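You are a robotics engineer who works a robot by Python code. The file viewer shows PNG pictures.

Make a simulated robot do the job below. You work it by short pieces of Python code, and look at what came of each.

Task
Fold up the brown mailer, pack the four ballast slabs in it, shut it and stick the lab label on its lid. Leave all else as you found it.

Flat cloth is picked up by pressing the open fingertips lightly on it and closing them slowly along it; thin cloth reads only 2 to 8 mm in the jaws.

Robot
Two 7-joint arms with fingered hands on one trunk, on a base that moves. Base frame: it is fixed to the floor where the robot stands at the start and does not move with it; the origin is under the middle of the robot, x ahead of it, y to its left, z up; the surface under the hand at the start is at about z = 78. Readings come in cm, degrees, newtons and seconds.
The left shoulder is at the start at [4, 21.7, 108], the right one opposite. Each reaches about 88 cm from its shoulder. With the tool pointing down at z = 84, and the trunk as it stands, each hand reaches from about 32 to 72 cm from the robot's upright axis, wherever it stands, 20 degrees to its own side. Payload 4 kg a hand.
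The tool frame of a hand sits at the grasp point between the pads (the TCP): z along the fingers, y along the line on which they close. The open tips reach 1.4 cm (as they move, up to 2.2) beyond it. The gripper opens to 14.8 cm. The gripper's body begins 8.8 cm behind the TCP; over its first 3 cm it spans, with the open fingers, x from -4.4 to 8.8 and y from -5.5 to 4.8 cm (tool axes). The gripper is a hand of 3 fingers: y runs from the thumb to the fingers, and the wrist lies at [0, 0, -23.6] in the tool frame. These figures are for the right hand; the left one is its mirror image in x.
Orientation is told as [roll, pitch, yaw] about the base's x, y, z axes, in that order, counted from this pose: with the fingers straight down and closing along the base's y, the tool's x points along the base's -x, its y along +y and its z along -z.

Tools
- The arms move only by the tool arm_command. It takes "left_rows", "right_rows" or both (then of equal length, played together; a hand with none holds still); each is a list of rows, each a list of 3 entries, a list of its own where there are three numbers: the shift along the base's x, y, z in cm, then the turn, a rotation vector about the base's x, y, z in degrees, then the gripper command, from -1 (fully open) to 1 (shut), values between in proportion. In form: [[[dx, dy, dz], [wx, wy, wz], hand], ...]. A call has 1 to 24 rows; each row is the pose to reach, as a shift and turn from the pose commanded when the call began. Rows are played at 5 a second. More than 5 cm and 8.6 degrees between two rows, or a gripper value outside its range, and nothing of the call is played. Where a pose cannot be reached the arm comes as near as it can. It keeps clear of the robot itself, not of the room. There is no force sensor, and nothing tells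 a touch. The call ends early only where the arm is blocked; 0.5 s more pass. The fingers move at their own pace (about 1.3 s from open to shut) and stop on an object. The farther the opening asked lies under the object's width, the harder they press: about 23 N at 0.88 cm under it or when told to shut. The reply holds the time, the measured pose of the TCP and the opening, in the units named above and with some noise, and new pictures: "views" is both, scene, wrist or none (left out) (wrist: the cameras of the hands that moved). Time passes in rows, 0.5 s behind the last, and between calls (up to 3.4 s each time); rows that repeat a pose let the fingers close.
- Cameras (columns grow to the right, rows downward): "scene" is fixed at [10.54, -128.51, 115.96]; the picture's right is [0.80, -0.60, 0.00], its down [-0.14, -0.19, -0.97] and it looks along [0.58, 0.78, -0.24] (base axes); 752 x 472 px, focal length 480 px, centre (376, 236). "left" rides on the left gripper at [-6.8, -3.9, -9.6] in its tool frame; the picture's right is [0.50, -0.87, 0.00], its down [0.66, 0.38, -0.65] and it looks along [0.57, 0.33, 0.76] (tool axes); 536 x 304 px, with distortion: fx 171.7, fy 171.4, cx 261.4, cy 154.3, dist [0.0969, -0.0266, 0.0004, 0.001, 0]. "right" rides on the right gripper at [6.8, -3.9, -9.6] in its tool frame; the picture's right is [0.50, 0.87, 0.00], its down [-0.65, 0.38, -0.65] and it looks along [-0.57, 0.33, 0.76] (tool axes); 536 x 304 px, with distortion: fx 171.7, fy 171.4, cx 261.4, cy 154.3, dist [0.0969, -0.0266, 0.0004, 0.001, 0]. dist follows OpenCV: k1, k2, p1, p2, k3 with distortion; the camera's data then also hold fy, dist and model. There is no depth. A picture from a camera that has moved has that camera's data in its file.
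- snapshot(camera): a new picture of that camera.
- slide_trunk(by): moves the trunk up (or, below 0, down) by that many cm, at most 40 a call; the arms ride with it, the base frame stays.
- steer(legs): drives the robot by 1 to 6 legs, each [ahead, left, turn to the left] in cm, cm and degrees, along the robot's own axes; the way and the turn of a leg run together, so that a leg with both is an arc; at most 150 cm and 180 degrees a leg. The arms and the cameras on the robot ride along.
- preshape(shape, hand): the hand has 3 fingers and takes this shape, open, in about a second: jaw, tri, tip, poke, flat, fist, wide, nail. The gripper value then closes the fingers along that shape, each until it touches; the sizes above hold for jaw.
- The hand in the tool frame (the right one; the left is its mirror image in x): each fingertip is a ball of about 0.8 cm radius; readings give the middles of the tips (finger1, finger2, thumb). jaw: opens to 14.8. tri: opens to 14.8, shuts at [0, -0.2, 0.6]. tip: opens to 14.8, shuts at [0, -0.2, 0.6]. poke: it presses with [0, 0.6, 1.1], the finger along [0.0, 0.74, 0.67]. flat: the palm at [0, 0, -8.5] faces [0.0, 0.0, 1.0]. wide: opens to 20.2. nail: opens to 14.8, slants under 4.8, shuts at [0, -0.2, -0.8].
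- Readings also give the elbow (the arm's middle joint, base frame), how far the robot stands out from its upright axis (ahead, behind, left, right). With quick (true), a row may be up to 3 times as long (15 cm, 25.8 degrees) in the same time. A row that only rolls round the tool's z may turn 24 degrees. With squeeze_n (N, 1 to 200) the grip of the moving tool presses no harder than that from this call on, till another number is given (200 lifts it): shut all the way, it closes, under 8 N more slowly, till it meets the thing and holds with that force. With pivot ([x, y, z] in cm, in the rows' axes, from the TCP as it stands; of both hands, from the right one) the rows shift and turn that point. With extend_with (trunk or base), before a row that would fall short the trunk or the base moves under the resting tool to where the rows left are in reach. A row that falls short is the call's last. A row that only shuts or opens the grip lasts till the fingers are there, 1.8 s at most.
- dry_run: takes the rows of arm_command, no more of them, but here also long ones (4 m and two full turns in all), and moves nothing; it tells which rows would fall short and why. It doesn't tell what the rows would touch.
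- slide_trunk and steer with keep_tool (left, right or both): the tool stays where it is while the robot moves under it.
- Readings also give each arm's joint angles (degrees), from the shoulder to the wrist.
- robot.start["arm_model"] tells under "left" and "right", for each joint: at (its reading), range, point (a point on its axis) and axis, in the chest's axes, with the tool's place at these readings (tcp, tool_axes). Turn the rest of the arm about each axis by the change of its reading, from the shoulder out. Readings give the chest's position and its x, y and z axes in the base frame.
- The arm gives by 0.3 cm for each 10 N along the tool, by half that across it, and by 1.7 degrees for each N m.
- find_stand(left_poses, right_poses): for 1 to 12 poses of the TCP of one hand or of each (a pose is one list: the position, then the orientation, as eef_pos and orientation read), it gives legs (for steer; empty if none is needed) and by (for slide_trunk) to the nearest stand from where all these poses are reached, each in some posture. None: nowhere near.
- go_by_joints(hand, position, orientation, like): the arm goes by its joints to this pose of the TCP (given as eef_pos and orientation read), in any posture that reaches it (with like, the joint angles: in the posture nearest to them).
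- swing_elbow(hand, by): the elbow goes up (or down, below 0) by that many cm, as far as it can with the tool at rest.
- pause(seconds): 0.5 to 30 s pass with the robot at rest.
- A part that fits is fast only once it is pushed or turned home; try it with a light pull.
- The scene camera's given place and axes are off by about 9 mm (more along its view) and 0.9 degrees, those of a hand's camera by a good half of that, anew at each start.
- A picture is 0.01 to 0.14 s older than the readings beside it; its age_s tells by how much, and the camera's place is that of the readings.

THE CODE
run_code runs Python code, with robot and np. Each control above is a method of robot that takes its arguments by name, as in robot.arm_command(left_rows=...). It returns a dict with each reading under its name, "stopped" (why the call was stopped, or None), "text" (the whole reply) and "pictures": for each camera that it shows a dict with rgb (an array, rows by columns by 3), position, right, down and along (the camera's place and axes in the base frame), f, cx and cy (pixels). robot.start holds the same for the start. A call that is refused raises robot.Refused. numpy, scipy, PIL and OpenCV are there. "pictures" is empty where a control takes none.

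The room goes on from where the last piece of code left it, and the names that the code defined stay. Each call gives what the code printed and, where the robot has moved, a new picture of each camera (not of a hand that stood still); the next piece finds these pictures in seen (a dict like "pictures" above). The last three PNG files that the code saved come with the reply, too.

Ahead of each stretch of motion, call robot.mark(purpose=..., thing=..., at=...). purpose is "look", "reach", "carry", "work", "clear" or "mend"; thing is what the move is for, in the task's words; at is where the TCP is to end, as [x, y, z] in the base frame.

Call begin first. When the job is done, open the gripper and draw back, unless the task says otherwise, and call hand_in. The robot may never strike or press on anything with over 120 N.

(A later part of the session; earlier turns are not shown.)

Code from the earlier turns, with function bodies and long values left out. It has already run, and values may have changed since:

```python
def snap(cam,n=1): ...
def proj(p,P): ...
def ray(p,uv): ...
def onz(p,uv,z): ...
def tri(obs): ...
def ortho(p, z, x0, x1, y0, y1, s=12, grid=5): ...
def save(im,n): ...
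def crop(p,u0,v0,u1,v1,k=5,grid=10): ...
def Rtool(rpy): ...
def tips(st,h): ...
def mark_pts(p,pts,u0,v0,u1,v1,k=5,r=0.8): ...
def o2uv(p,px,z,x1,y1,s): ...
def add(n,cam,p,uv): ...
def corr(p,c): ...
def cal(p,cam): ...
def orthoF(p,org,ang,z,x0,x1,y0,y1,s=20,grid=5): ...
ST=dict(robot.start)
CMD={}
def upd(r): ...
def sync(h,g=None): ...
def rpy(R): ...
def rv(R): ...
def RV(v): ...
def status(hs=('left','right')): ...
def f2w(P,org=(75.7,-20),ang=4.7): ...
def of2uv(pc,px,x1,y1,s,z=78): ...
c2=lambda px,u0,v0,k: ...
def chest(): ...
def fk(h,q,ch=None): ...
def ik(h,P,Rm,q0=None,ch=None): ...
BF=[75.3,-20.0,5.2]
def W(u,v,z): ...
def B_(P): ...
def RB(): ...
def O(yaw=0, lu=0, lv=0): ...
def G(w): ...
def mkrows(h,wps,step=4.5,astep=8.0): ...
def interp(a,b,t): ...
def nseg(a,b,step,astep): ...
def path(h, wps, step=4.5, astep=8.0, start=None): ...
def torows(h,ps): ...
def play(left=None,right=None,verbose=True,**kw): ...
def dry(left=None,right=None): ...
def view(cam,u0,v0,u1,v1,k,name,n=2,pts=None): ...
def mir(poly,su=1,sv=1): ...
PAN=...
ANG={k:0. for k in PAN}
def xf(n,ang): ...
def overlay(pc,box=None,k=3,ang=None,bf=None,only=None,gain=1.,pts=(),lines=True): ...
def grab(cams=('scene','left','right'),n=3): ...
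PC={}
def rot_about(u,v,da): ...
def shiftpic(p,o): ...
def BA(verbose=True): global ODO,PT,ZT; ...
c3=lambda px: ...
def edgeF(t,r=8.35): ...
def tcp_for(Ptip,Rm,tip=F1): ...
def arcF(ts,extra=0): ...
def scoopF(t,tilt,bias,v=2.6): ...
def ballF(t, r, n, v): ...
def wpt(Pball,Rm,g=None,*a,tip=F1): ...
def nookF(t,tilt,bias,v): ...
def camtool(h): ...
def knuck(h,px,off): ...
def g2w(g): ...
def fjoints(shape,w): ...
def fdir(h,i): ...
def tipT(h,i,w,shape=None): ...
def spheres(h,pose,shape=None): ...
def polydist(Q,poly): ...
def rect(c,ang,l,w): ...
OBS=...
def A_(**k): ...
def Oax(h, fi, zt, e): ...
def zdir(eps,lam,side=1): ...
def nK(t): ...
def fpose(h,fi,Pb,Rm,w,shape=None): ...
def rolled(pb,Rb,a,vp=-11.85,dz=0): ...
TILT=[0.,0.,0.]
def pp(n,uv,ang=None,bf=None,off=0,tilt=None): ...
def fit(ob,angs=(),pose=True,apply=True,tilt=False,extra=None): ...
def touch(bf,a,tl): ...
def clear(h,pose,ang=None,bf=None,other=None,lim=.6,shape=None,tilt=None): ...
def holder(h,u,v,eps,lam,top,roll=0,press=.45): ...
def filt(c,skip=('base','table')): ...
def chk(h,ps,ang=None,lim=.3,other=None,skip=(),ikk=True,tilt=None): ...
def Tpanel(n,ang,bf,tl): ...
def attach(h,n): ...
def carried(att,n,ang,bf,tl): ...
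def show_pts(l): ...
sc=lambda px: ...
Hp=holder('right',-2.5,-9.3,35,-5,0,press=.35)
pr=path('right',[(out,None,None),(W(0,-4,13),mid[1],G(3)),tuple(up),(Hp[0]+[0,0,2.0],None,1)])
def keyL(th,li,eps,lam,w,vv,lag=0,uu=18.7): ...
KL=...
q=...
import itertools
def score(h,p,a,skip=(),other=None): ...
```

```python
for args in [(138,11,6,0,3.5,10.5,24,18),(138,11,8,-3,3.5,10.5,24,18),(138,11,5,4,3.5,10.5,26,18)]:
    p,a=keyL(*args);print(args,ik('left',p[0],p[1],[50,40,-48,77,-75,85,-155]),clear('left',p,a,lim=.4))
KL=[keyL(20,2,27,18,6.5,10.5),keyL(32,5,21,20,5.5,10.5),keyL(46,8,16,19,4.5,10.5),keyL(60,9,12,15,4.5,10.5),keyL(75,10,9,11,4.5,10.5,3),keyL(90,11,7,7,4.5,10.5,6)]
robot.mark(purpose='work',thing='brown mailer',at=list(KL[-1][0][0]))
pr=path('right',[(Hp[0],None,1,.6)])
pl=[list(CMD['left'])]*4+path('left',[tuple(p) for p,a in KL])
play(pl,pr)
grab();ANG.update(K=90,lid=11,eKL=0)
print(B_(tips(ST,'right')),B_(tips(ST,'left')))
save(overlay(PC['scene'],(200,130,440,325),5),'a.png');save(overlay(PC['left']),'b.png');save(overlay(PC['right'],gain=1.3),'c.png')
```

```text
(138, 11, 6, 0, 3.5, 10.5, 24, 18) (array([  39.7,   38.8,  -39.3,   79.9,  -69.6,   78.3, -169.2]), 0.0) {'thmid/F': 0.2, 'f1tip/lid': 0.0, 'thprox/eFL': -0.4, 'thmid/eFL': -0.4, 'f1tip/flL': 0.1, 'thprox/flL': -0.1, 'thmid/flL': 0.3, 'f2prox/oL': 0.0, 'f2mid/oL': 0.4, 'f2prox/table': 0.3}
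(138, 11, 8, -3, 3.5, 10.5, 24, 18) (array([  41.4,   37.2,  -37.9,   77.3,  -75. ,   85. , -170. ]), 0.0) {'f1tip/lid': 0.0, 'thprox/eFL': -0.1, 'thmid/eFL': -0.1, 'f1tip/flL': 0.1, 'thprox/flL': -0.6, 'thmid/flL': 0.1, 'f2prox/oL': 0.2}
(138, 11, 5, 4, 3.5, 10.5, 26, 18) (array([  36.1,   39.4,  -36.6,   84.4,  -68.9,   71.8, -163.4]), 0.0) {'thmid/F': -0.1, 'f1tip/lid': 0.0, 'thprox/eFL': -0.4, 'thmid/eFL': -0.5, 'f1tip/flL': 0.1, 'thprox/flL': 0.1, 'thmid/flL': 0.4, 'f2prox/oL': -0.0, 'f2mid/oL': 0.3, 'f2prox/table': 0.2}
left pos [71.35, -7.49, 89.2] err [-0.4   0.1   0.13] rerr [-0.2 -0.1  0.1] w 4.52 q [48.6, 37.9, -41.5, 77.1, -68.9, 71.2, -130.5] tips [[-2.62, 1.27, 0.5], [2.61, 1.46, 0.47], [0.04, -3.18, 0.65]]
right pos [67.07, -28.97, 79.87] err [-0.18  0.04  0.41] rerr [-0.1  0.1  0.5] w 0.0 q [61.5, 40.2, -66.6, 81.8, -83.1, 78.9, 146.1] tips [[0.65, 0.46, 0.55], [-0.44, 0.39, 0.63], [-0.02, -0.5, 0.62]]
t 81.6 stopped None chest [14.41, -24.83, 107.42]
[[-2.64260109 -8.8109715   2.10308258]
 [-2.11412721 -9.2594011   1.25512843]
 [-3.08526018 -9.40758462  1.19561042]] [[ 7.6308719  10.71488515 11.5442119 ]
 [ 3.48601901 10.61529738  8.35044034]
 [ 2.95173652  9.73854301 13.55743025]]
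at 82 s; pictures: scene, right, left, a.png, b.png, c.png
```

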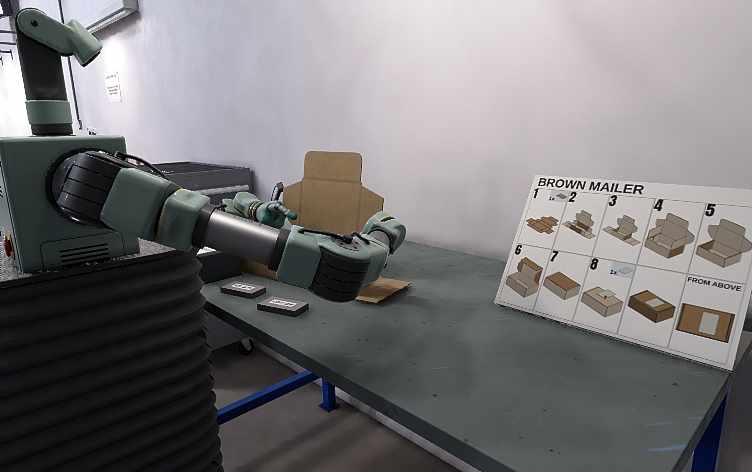

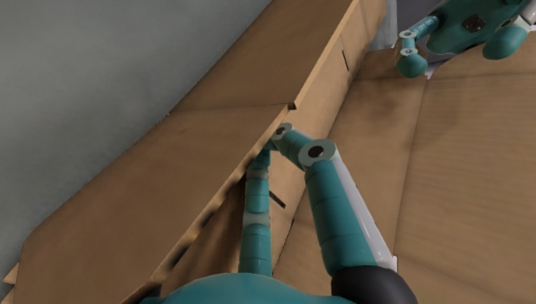

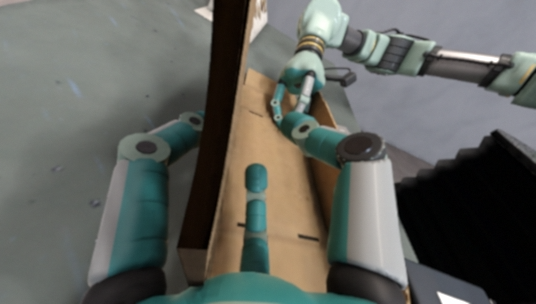

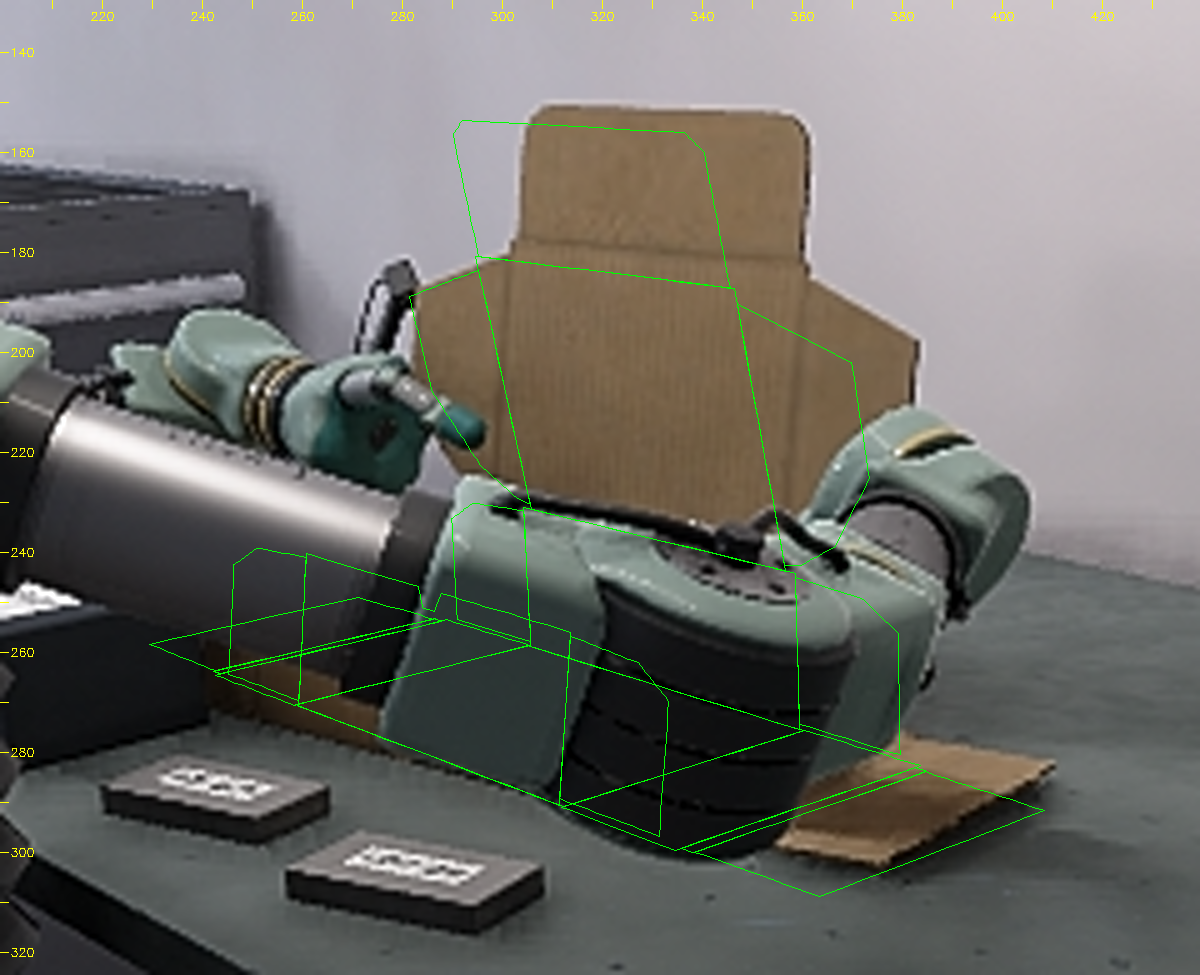

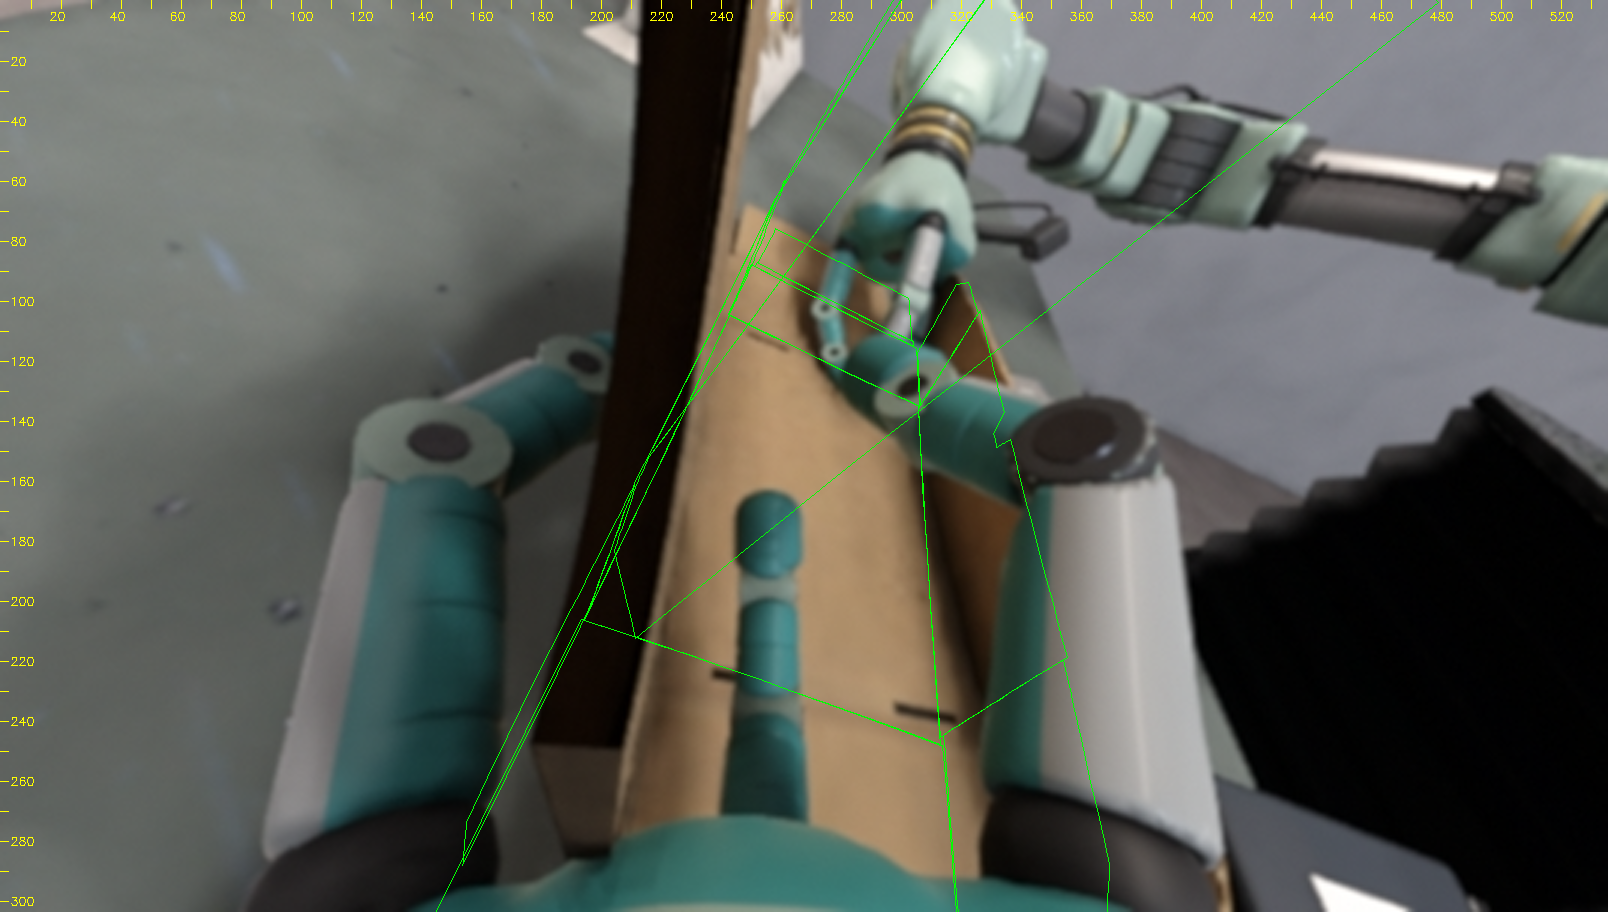

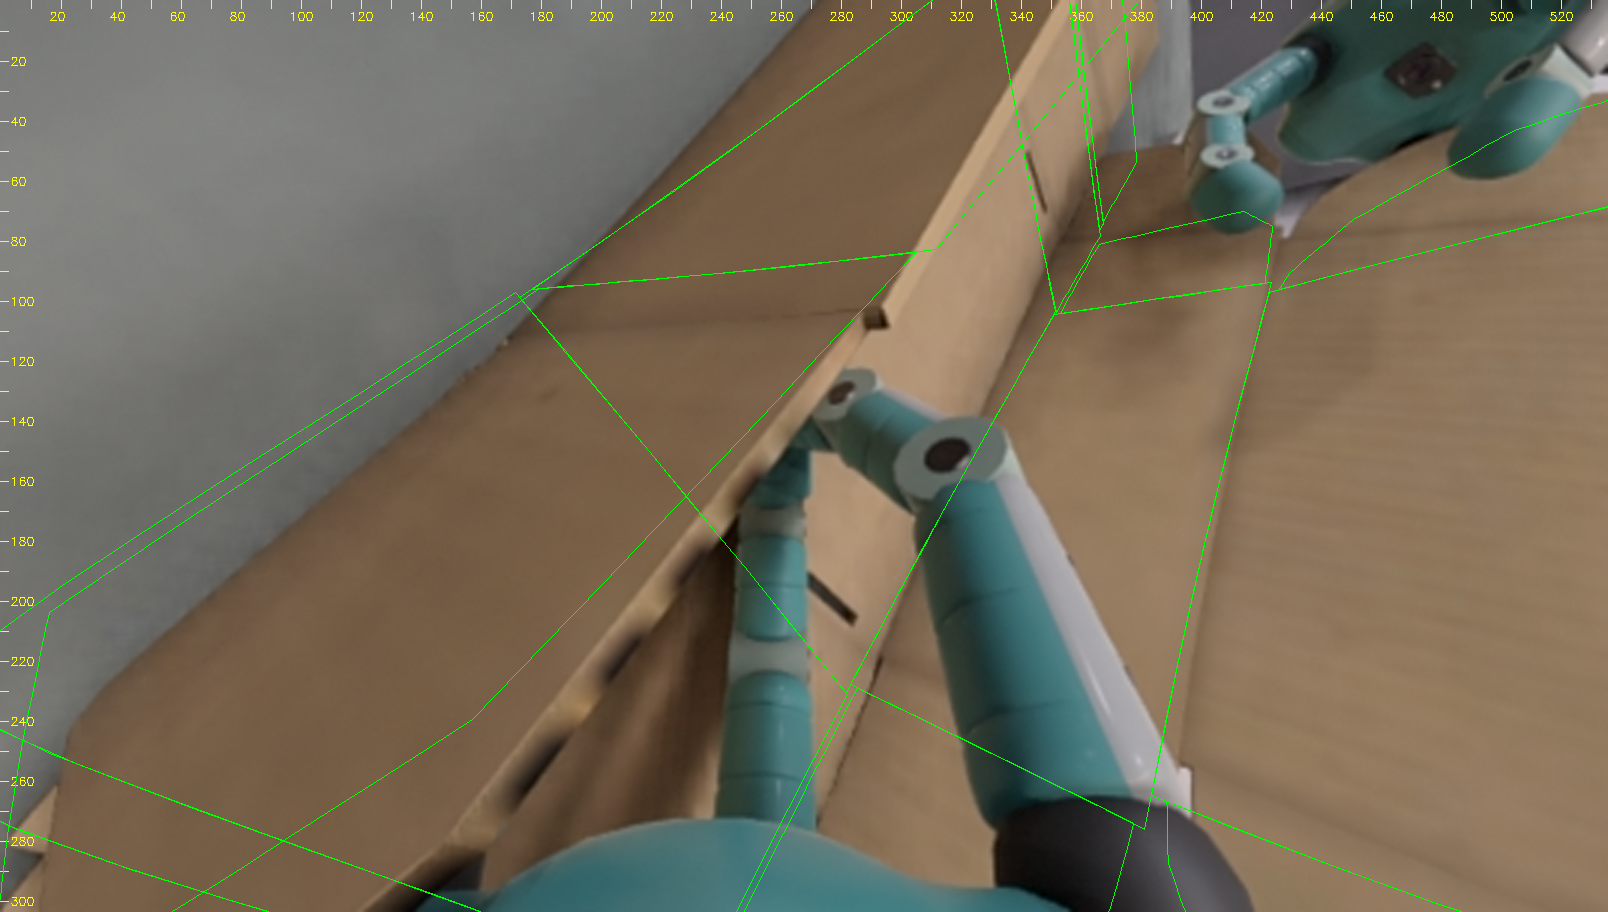

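```python
print(BF,TILT,ANG)
status()
```

```text
[68.26383265917676, -18.972035405927592, 8.329901353858602] [0, 0, 0] {'base': 0.0, 'F': 98, 'K': 90, 'lid': 11, 'tuck': 0.0, 'eFL': 0.0, 'eKL': 0, 'flL': 0.0, 'oL': 0, 'sL': 0.0, 'iL': 0.0, 'eFR': 0.0, 'eKR': 0.0, 'flR': 0.0, 'oR': 0, 'sR': 0.0, 'iR': 0.0}
left pos [71.35, -7.49, 89.2] err [-0.4   0.1   0.13] rerr [-0.2 -0.1  0.1] w 4.52 q [48.6, 37.9, -41.5, 77.1, -68.9, 71.2, -130.5] tips [[-2.62, 1.27, 0.5], [2.61, 1.46, 0.47], [0.04, -3.18, 0.65]]
right pos [67.07, -28.97, 79.87] err [-0.18  0.04  0.41] rerr [-0.1  0.1  0.5] w 0.0 q [61.5, 40.2, -66.6, 81.8, -83.1, 78.9, 146.1] tips [[0.65, 0.46, 0.55], [-0.44, 0.39, 0.63], [-0.02, -0.5, 0.62]]
t 81.6 stopped None chest [14.41, -24.83, 107.42]
at 82 s; pictures: none, as the robot has not moved
```

```python
print(PAN)
grab()
save(crop(PC['scene'],200,130,470,340,5),'a.png')
save(crop(PC['right'],0,0,536,304,3,20),'b.png')
save(crop(PC['left'],0,0,536,304,3,20),'c.png')
```

```text
{'base': (None, None, None, [(-7.75, -11.85), (-7.75, 11.85), (7.75, 11.85), (7.75, -11.85)]), 'F': ('base', (-7.75, 0), (0, 1), [(-7.75, -11.55), (-16.1, -11.55), (-16.1, -1), (-15.1, -0.5), (-15.1, 0.5), (-16.1, 1), (-16.1, 11.55), (-7.75, 11.55)]), 'K': ('base', (7.75, 0), (0, -1), [(7.75, -11.55), (16.1, -11.55), (16.1, 11.55), (7.75, 11.55)]), 'lid': ('K', (16.1, 0), (0, -1), [(16.1, -10.8), (31.2, -10.8), (31.2, 10.8), (16.1, 10.8)]), 'tuck': ('lid', (31.2, 0), (0, -1), [(31.2, -10.5), (38, -10.4), (38.9, -9.2), (38.9, 9.2), (38, 10.4), (31.2, 10.5)]), 'eFL': ('F', (0, 11.55), (1, 0), [(-8.05, 11.55), (-8.05, 18.9), (-14.3, 18.9), (-15.6, 16.6), (-15.9, 11.55)]), 'eKL': ('K', (0, 11.55), (1, 0), [(8.05, 11.55), (8.05, 18.9), (14.3, 18.9), (15.6, 16.6), (15.9, 11.55)]), 'flL': ('lid',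 (0, 10.8), (1, 0), [(16.4, 10.8), (16.6, 12), (18.2, 15), (22.3, 18.3), (28.2, 18.4), (30.4, 10.8)]), 'oL': ('base', (0, 11.85), (1, 0), [(-7.85, 11.85), (-7.85, 20.2), (7.85, 20.2), (7.85, 11.85)]), 'sL': ('oL', (0, 20.2), (1, 0), [(-7.5, 20.2), (-7.5, 21), (7.5, 21), (7.5, 20.2)]), 'iL': ('sL', (0, 21), (1, 0), [(-7.4, 21), (-7.2, 28.95), (7.2, 28.95), (7.4, 21)]), 'eFR': ('F', (0, -11.55), (-1, 0), [(-8.05, -11.55), (-8.05, -18.9), (-14.3, -18.9), (-15.6, -16.6), (-15.9, -11.55)]), 'eKR': ('K', (0, -11.55), (-1, 0), [(8.05, -11.55), (8.05, -18.9), (14.3, -18.9), (15.6, -16.6), (15.9, -11.55)]), 'flR': ('lid', (0, -10.8), (-1, 0), [(16.4, -10.8), (16.6, -12), (18.2, -15), (22.3, -18.3), (28.2, -18.4), (30.4, -10.8)]), 'oR': ('base', (0, -11.85), (-1, 0), [(-7.85, -11.85), (-7.85, -20.2), (7.85, -20.2), (7.85, -11.85)]), 'sR': ('oR', (0, -20.2), (-1, 0), [(-7.5, -20.2), (-7.5, -21), (7.5, -21), (7.5, -20.2)]), 'iR': ('sR', (0, -21), (-1, 0), [(-7.4, -21), (-7.2, -28.95), (7.2, -28.95), (7.4, -21)])}
at 82 s; pictures: a.png, b.png, c.png
```

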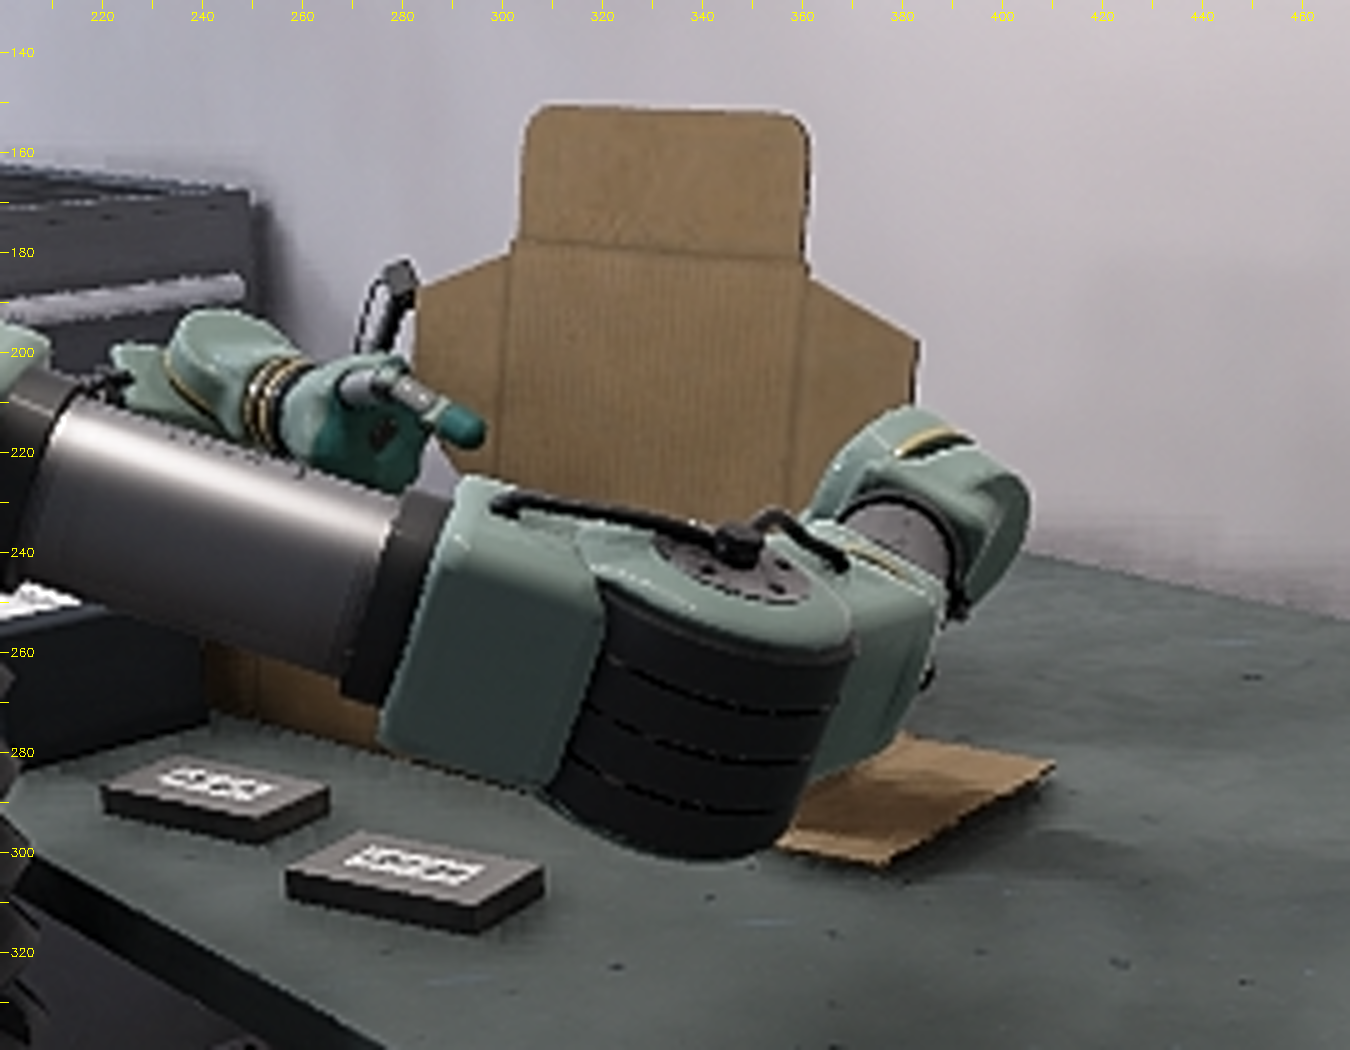

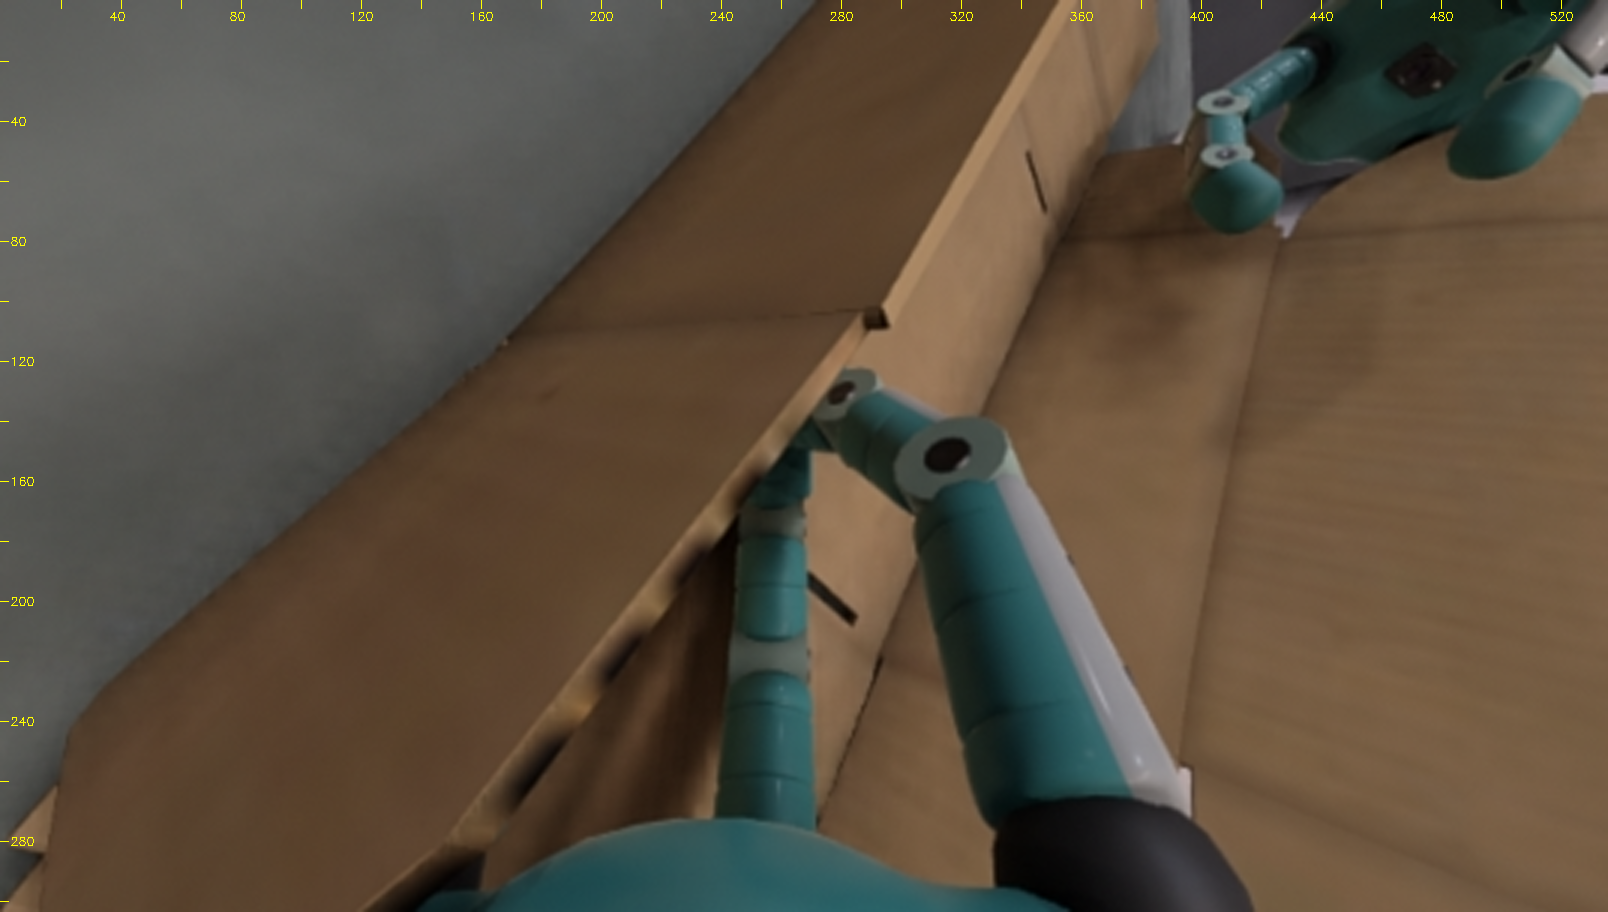

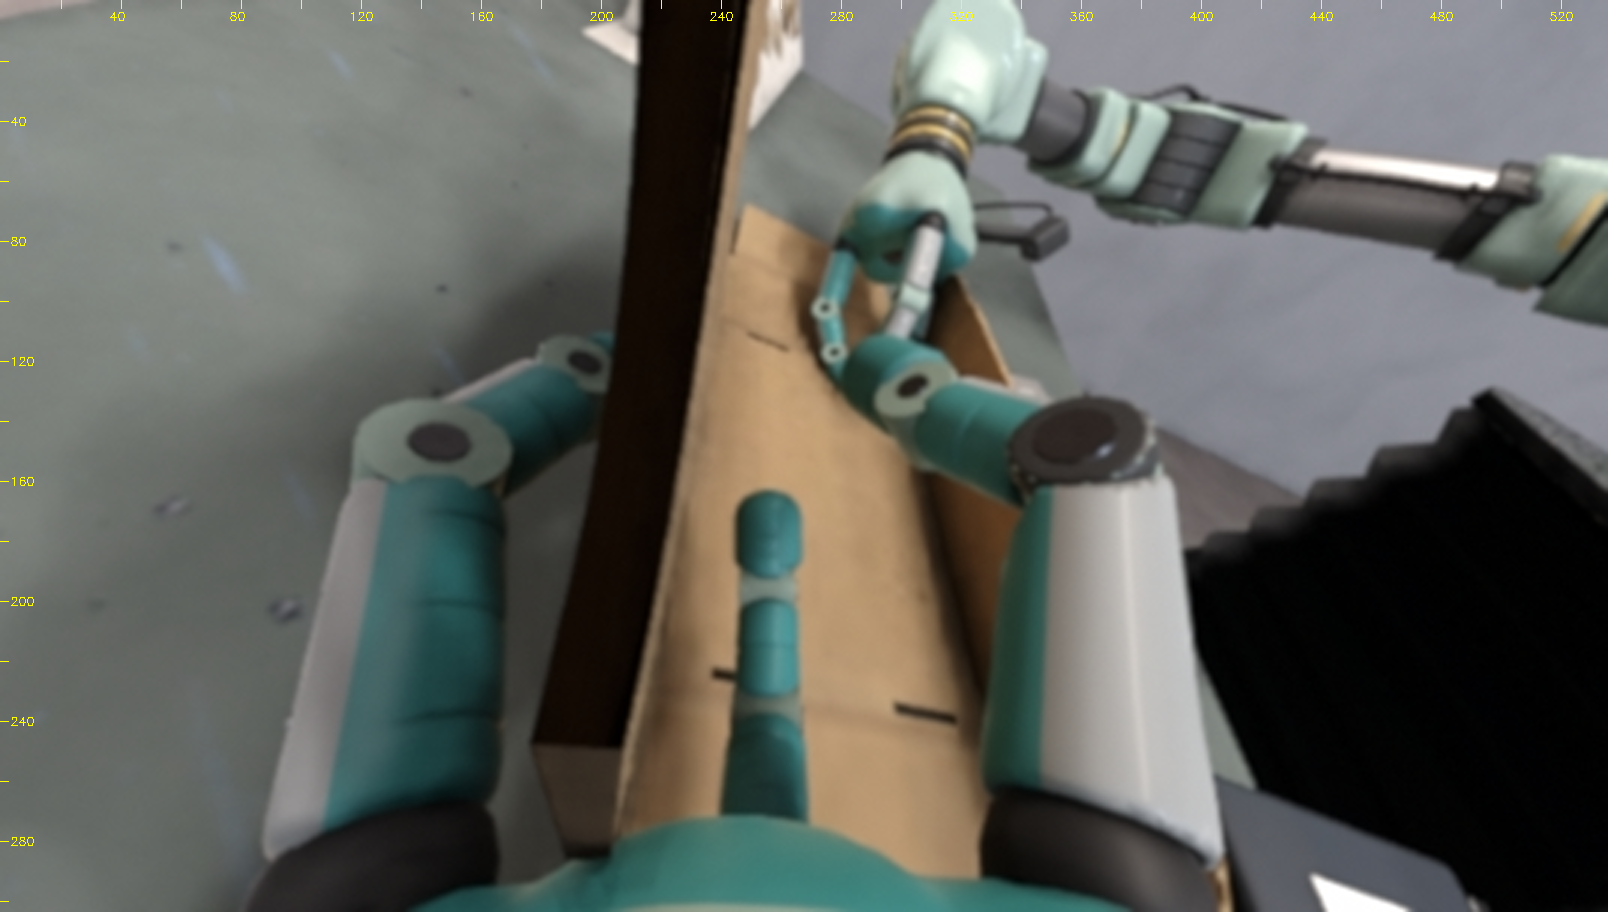

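```python
s5=lambda px:c2(px,200,130,5)
ob=[('iR',(-7.2,-28.95),'scene',s5((885,864))),('iR',(7.2,-28.95),'scene',s5((1056,766))),('flR',(28.2,-18.4),'scene',s5((919,343))),('lid',(31.2,-10.8),'scene',s5((805,262))),('lid',(31.2,10.8),'scene',s5((513,242))),('flL',(28.2,18.4),'scene',s5((418,288))),
('base',(-2.45,11.3),'left',c3((895,708))),('base',(-5.6,11.3),'left',c3((957,720))),('base',(5.6,11.3),'left',c3((712,672))),('base',(5.6,-11.3),'left',c3((748,333))),('base',(2.45,-11.3),'left',c3((789,350))),('iR',(7.2,-28.95),'left',c3((748,204))),
('base',(5.6,-11.3),'right',c3((855,620))),('base',(2.45,11.3),'right',c3((1028,152))),('base',(5.6,11.3),'right',c3((1046,212))),('F',(-16.1,-11.55),'right',c3((878,318))),('lid',(16.2,-11),'right',c3((1185,770))),('lid',(16.2,11),'right',c3((1285,232)))]
fit(ob,('F','K','lid','oR'),tilt=True)
save(overlay(PC['scene'],(200,130,470,340),5),'a.png')
save(overlay(PC['right']),'b.png')
save(overlay(PC['left']),'c.png')
print(pp('iL',PAN['iL'][3]),pp('eFL',PAN['eFL'][3]),OBS)
```

```text
[ 66.92 -18.93  17.2 ] [ 0.24 -2.48  0.02] {'F': 98.2, 'K': 76.7, 'lid': 1.8, 'oR': 3.3} [1.  1.  1.9 1.  0.8 1.2 1.2 1.9 1.3 1.2 1.3 0.7 0.4 0.7 0.3 0.4 0.3 0.9]
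[[53.63980778 -1.05808616 78.00739795]
 [51.47859755  6.59501341 78.04907801]
 [65.22182306 10.84898317 78.67156801]
 [67.76478956  3.31404943 78.64717935]] [[ 56.13044065 -10.18071242  78.25151879]
 [ 53.95586839  -3.15982909  78.28205999]
 [ 54.5556804   -3.00110334  84.50118627]
 [ 55.3609197   -5.1650995   85.78520742]
 [ 56.88380454  -9.98135288  86.06274139]] {'s119': ([array([ 56.36388943, -40.95817423]), array([ 51.94122154, -43.06767861]), array([ 47.63611057, -34.04182577]), array([ 52.05877846, -31.93232139])], 79.45), 's120': ([array([ 53.44054253, -25.30836515]), array([ 48.94694816, -27.26223559]), array([ 44.95945747, -18.09163485]), array([ 49.45305184, -16.13776441])], 79.45), 's118': ([array([81.56492458, 20.50832214]), array([81.82137077, 15.61503742]), array([71.83507542, 15.09167786]), array([71.57862923, 19.98496258])], 79.45), 's121': ([array([50.65291848, 15.6572441 ]), array([46.28698651, 13.43269065]), array([41.74708152, 22.3427559 ]), array([46.11301349, 24.56730935])], 79.45), 'block': ([(54, -8), (52.4, 4.3), (41.6, 2.8), (43.3, -9.7)], 85.3), 'label': ([(50.2, 1.2), (51.2, -6.5), (39.7, -8.2), (38.7, -0.6)], 85.6), 'card': ([(89.3, -63.2), (95.9, -105.5), (110, -103), (104, -61)], 104)}
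at 82 s; pictures: a.png, b.png, c.png
```

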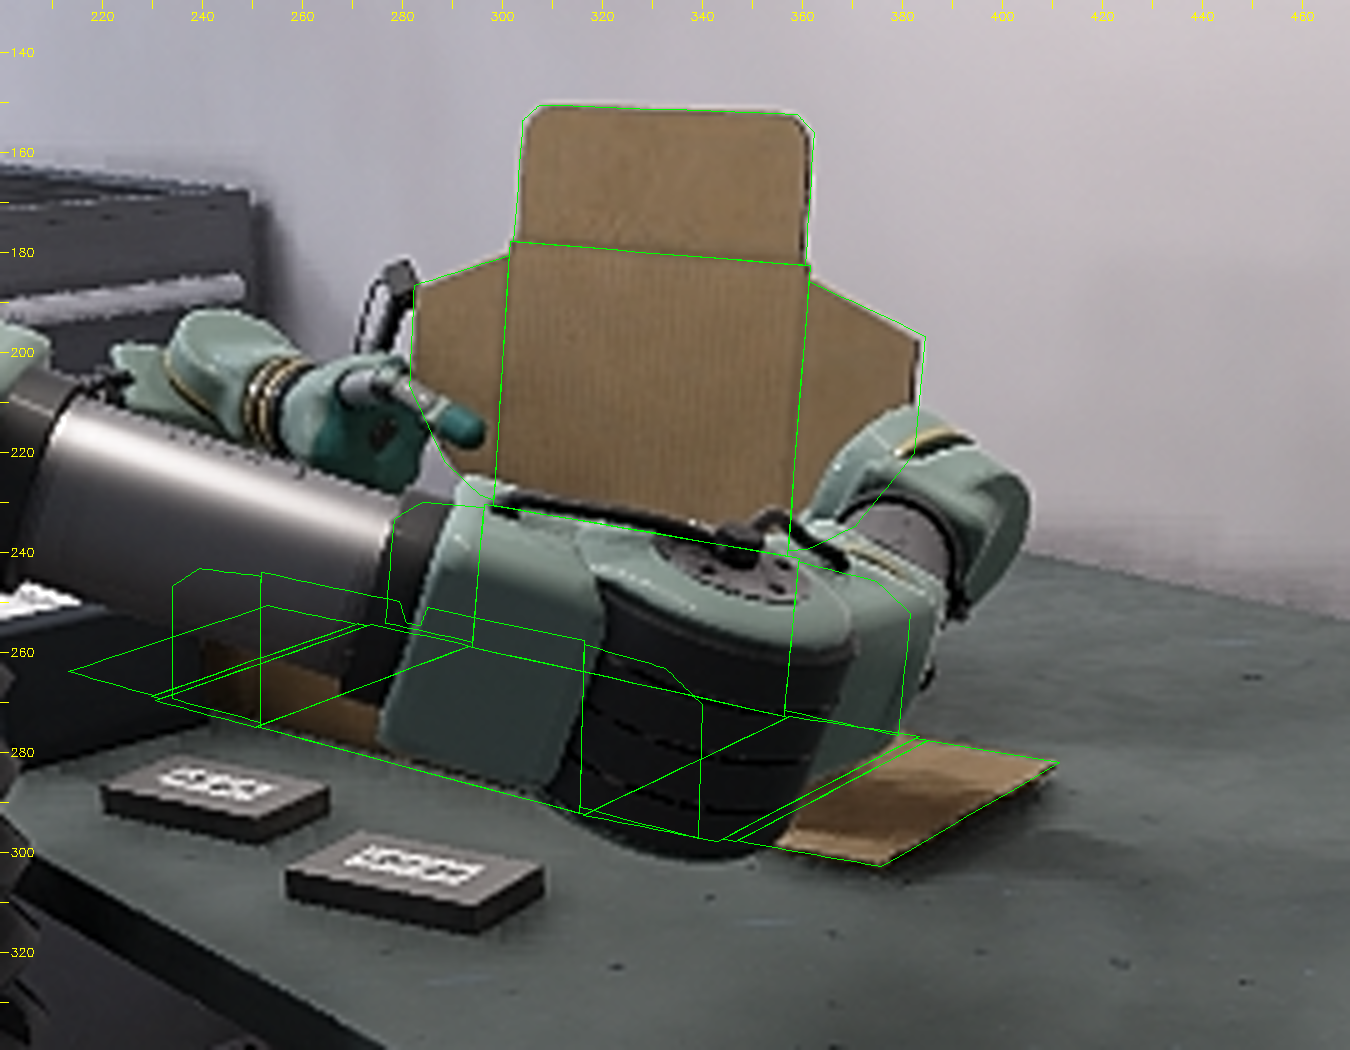

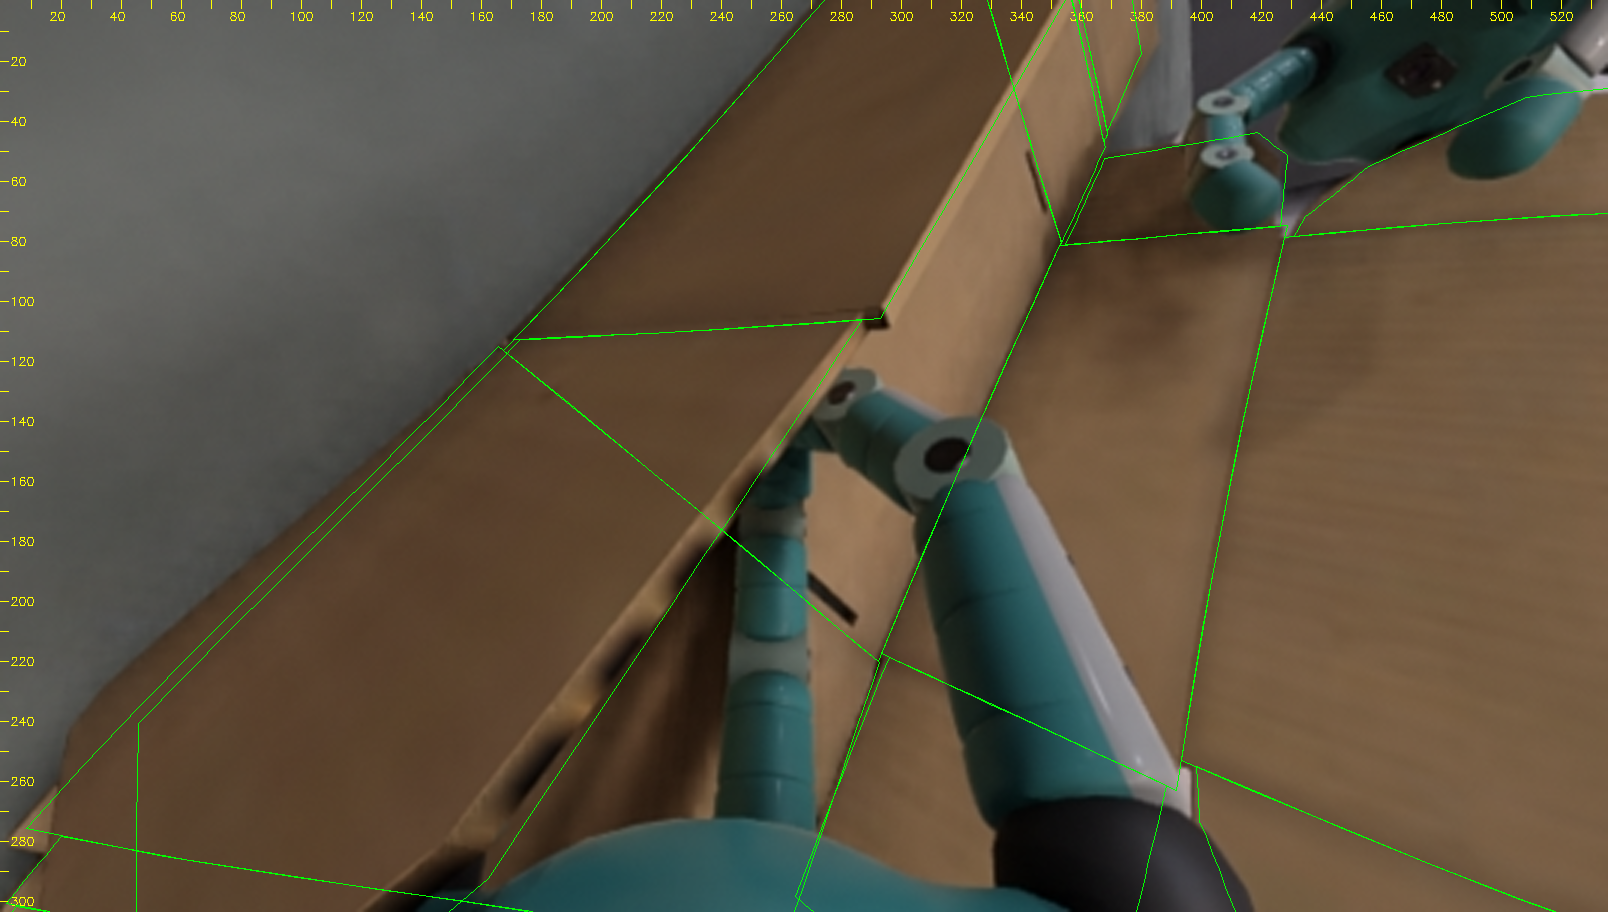

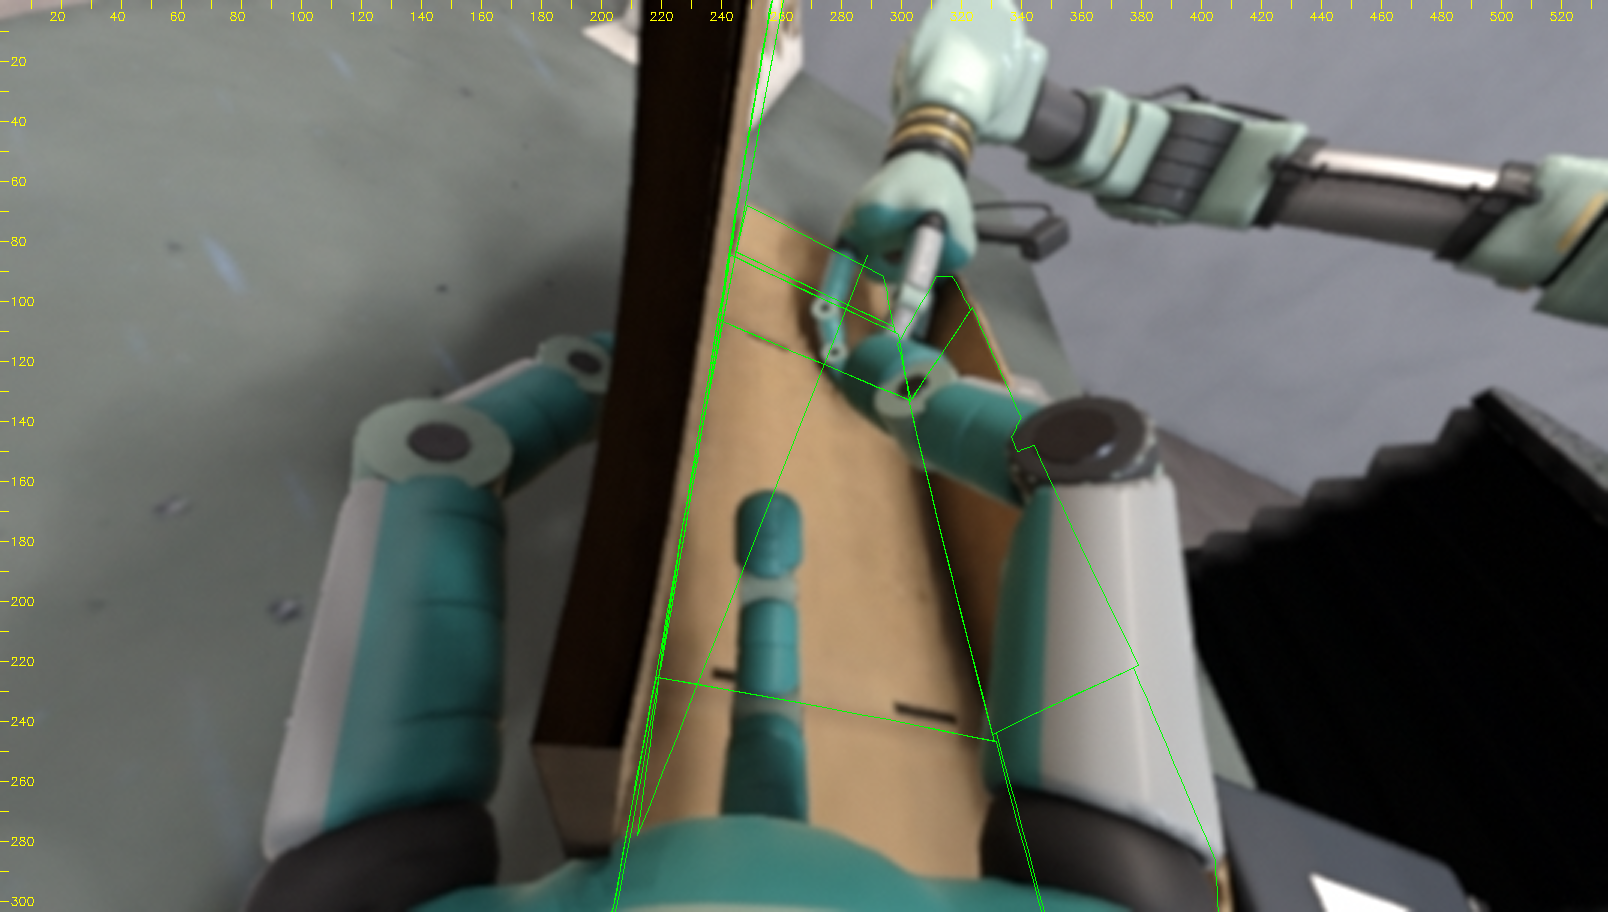

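```python
print('L tips',[np.round(B_(t),2) for t in tips(ST,'left')])
print('R tips',[np.round(B_(t),2) for t in tips(ST,'right')])
print(clear('left',CMD['left'],lim=.5)); print(clear('right',CMD['right'],lim=.6))
p0=robot.start['pictures']['scene']
save(np.hstack([crop(p0,140,225,260,300,6),crop(PC['scene'],140,225,260,300,6)]),'a.png')
```

```text
L tips [array([10.47,  8.97, 11.54]), array([6.36, 9.51, 8.35]), array([ 5.69,  8.73, 13.56])]
R tips [array([-2.69, -8.74,  2.1 ]), array([-2.24, -9.26,  1.26]), array([-3.22, -9.26,  1.2 ])]
{'f1tip/lid': 0.3, 'palm/flL': 0.3, 'cam/flL': -1.1}
{'f2mid/base': -0.3, 'f2dist/base': -0.2, 'f2tip/base': -0.2, 'thmid/base': -0.1, 'thdist/base': -0.1, 'thtip/base': -0.2, 'thprox/eFR': -0.3, 'thmid/eFR': 0.5, 'palm/eFR': -0.8, 'f2mid/oR': -0.2, 'f2dist/oR': 0.6, 'thmid/oR': 0.1, 'f2mid/table': -0.1, 'f2dist/table': -0.1, 'f2tip/table': -0.1, 'thmid/table': -0.1, 'thdist/table': -0.1, 'thtip/table': -0.1}
at 82 s; pictures: a.png
```

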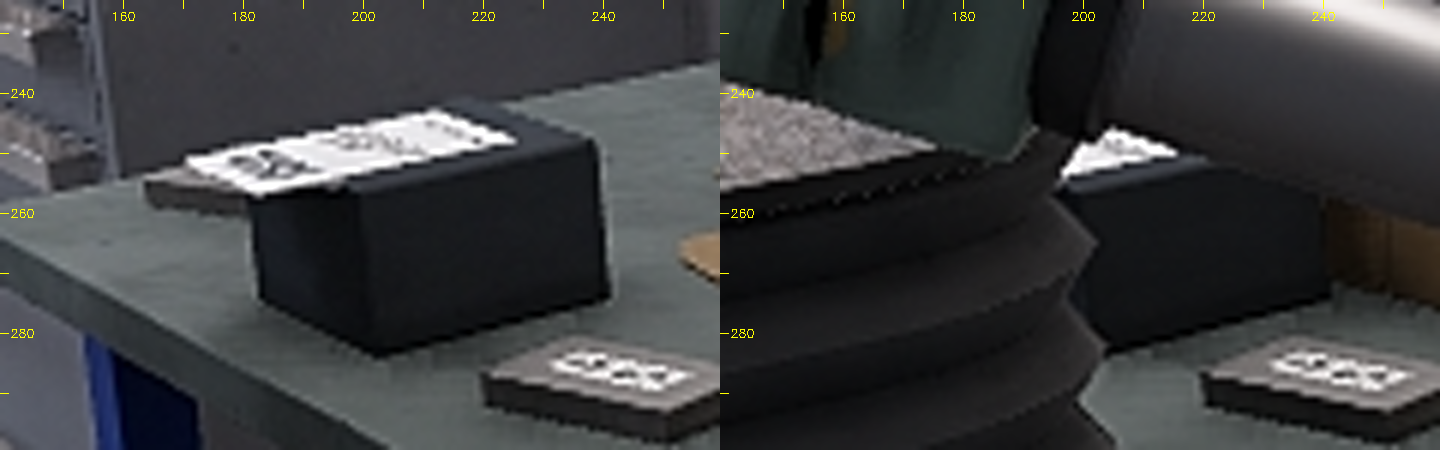

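```python
TILT[:]=[0,0,0]
c=np.mean([B_(t) for t in tips(ST,'right')],0);print(c)
Hp2=holder('right',c[0]+.15,c[1],35,-5,0,press=.9)
print(Hp2[0]-CMD['right'][0],ik('right',Hp2[0],Hp2[1]))
for th in (90,110,125,137):
    print(th,filt(clear('right',Hp2,A_(K=th,lid=3),lim=.5)))
keys=[(90,3,8,4,4.5,9.6,2,19.1),(105,3,6,3,4.5,10,5,18.8),(120,3,5,0,4.5,10.2,8,18.4),(137,3,8,-3,3.5,10.3,18,18)]
for k in keys:
    p,a=keyL(*k);print(k,np.round(p[0],1),ik('left',p[0],p[1]),clear('left',p,a,lim=.4,other=Hp2))
```

```text
[-2.71865809 -9.08406138  1.51794048]
[ 0.08249847  0.19022473 -0.55      ] (array([ 64.8,  34.8, -70.5,  69.3, -82.6,  90.2, 129.6]), 0.0)
90 {'f2mid/base': -0.9, 'thmid/base': -0.9, 'f2prox/oR': 0.1, 'f2mid/oR': -0.5, 'thprox/oR': 0.1, 'thmid/oR': -0.5, 'f2prox/table': 0.4, 'f2mid/table': -0.6, 'thprox/table': 0.4, 'thmid/table': -0.6}
110 {'f2mid/base': -0.9, 'thmid/base': -0.9, 'f2prox/oR': 0.1, 'f2mid/oR': -0.5, 'thprox/oR': 0.1, 'thmid/oR': -0.5, 'f2prox/table': 0.4, 'f2mid/table': -0.6, 'thprox/table': 0.4, 'thmid/table': -0.6}
125 {'f2mid/base': -0.9, 'thmid/base': -0.9, 'palm/flR': 0.0, 'f2prox/oR': 0.1, 'f2mid/oR': -0.5, 'thprox/oR': 0.1, 'thmid/oR': -0.5, 'f2prox/table': 0.4, 'f2mid/table': -0.6, 'thprox/table': 0.4, 'thmid/table': -0.6}
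137 {'f2mid/base': -0.9, 'thmid/base': -0.9, 'f2prox/eKR': 0.1, 'palm/eKR': -0.1, 'f1prox/flR': -1.2, 'palm/flR': -1.4, 'f2prox/oR': 0.1, 'f2mid/oR': -0.5, 'thprox/oR': 0.1, 'thmid/oR': -0.5, 'f2prox/table': 0.4, 'f2mid/table': -0.6, 'thprox/table': 0.4, 'thmid/table': -0.6}
(90, 3, 8, 4, 4.5, 9.6, 2, 19.1) [69.2 -7.8 89.6] (array([  43.9,   42.2,  -40.2,   89.5,  -70.5,   58.3, -113.7]), 0.0) {'f1tip/lid': 0.0, 'cam/flL': 0.1}
(105, 3, 6, 3, 4.5, 10, 5, 18.8) [66.3 -8.1 88.5] (array([  37.7,   43.1,  -36.6,   94.1,  -69.6,   57.7, -127.1]), 0.0) {'f1tip/lid': 0.0, 'f1tip/flL': 0.3}
(120, 3, 5, 0, 4.5, 10.2, 8, 18.4) [64.  -8.4 86.7] (array([  33.5,   42.7,  -34.5,   94.5,  -69. ,   61.5, -144.1]), 0.0) {'f1tip/lid': 0.0, 'f1tip/flL': 0.2}
(137, 3, 8, -3, 3.5, 10.3, 18, 18) [62.3 -8.6 84.6] (array([  33.1,   43.7,  -36.3,   94.7,  -70.7,   64.4, -152.6]), 0.0) {'f1tip/lid': 0.0, 'f1tip/flL': 0.2, 'thprox/flL': 0.0}
at 82 s; pictures: none, as the robot has not moved
```

```python
keys=[(90,3,8,4,4.5,9.6,2,19.1),(105,3,6,3,4.5,10,5,18.8),(124,3,5,0,4.2,10.2,10,18.3)]
Lp=[CMD['left']]*2+path('left',[tuple(keyL(*k)[0])+(1.2,) for k in keys],astep=5)
Rp=path('right',[tuple(Hp2)+(None,2)],astep=5)
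print(len(Lp),len(Rp))
robot.mark(purpose='work',thing='back wall of the brown mailer',at=[float(x) for x in Lp[-1][0]])
play(Lp,Rp)
grab()
ANG.update(K=124,lid=3,oR=0)
save(overlay(PC['scene'],(200,130,470,340),5),'a.png')
save(overlay(PC['right']),'b.png')
save(overlay(PC['left']),'c.png')
```

```text
11 2
left pos [63.1, -8.29, 86.48] err [-0.52  0.24  0.26] rerr [-0.2 -0.5 -0.1] w 4.18 q [31.0, 43.8, -33.3, 97.1, -68.5, 60.4, -146.4] tips [[-2.77, 1.51, 0.7], [2.48, 1.43, 0.56], [0.08, -2.85, 0.64]]
right pos [67.06, -28.8, 79.76] err [-0.27  0.02  0.85] rerr [ 0.3 -0.1 -0.5] w 0.0 q [64.8, 36.1, -69.9, 72.5, -82.3, 88.9, 132.2] tips [[0.65, 0.46, 0.55], [-0.44, 0.39, 0.63], [-0.05, -0.46, 0.54]]
t 84.4 stopped None chest [14.3, -24.83, 107.56]
at 84 s; pictures: scene, right, left, a.png, b.png, c.png
```

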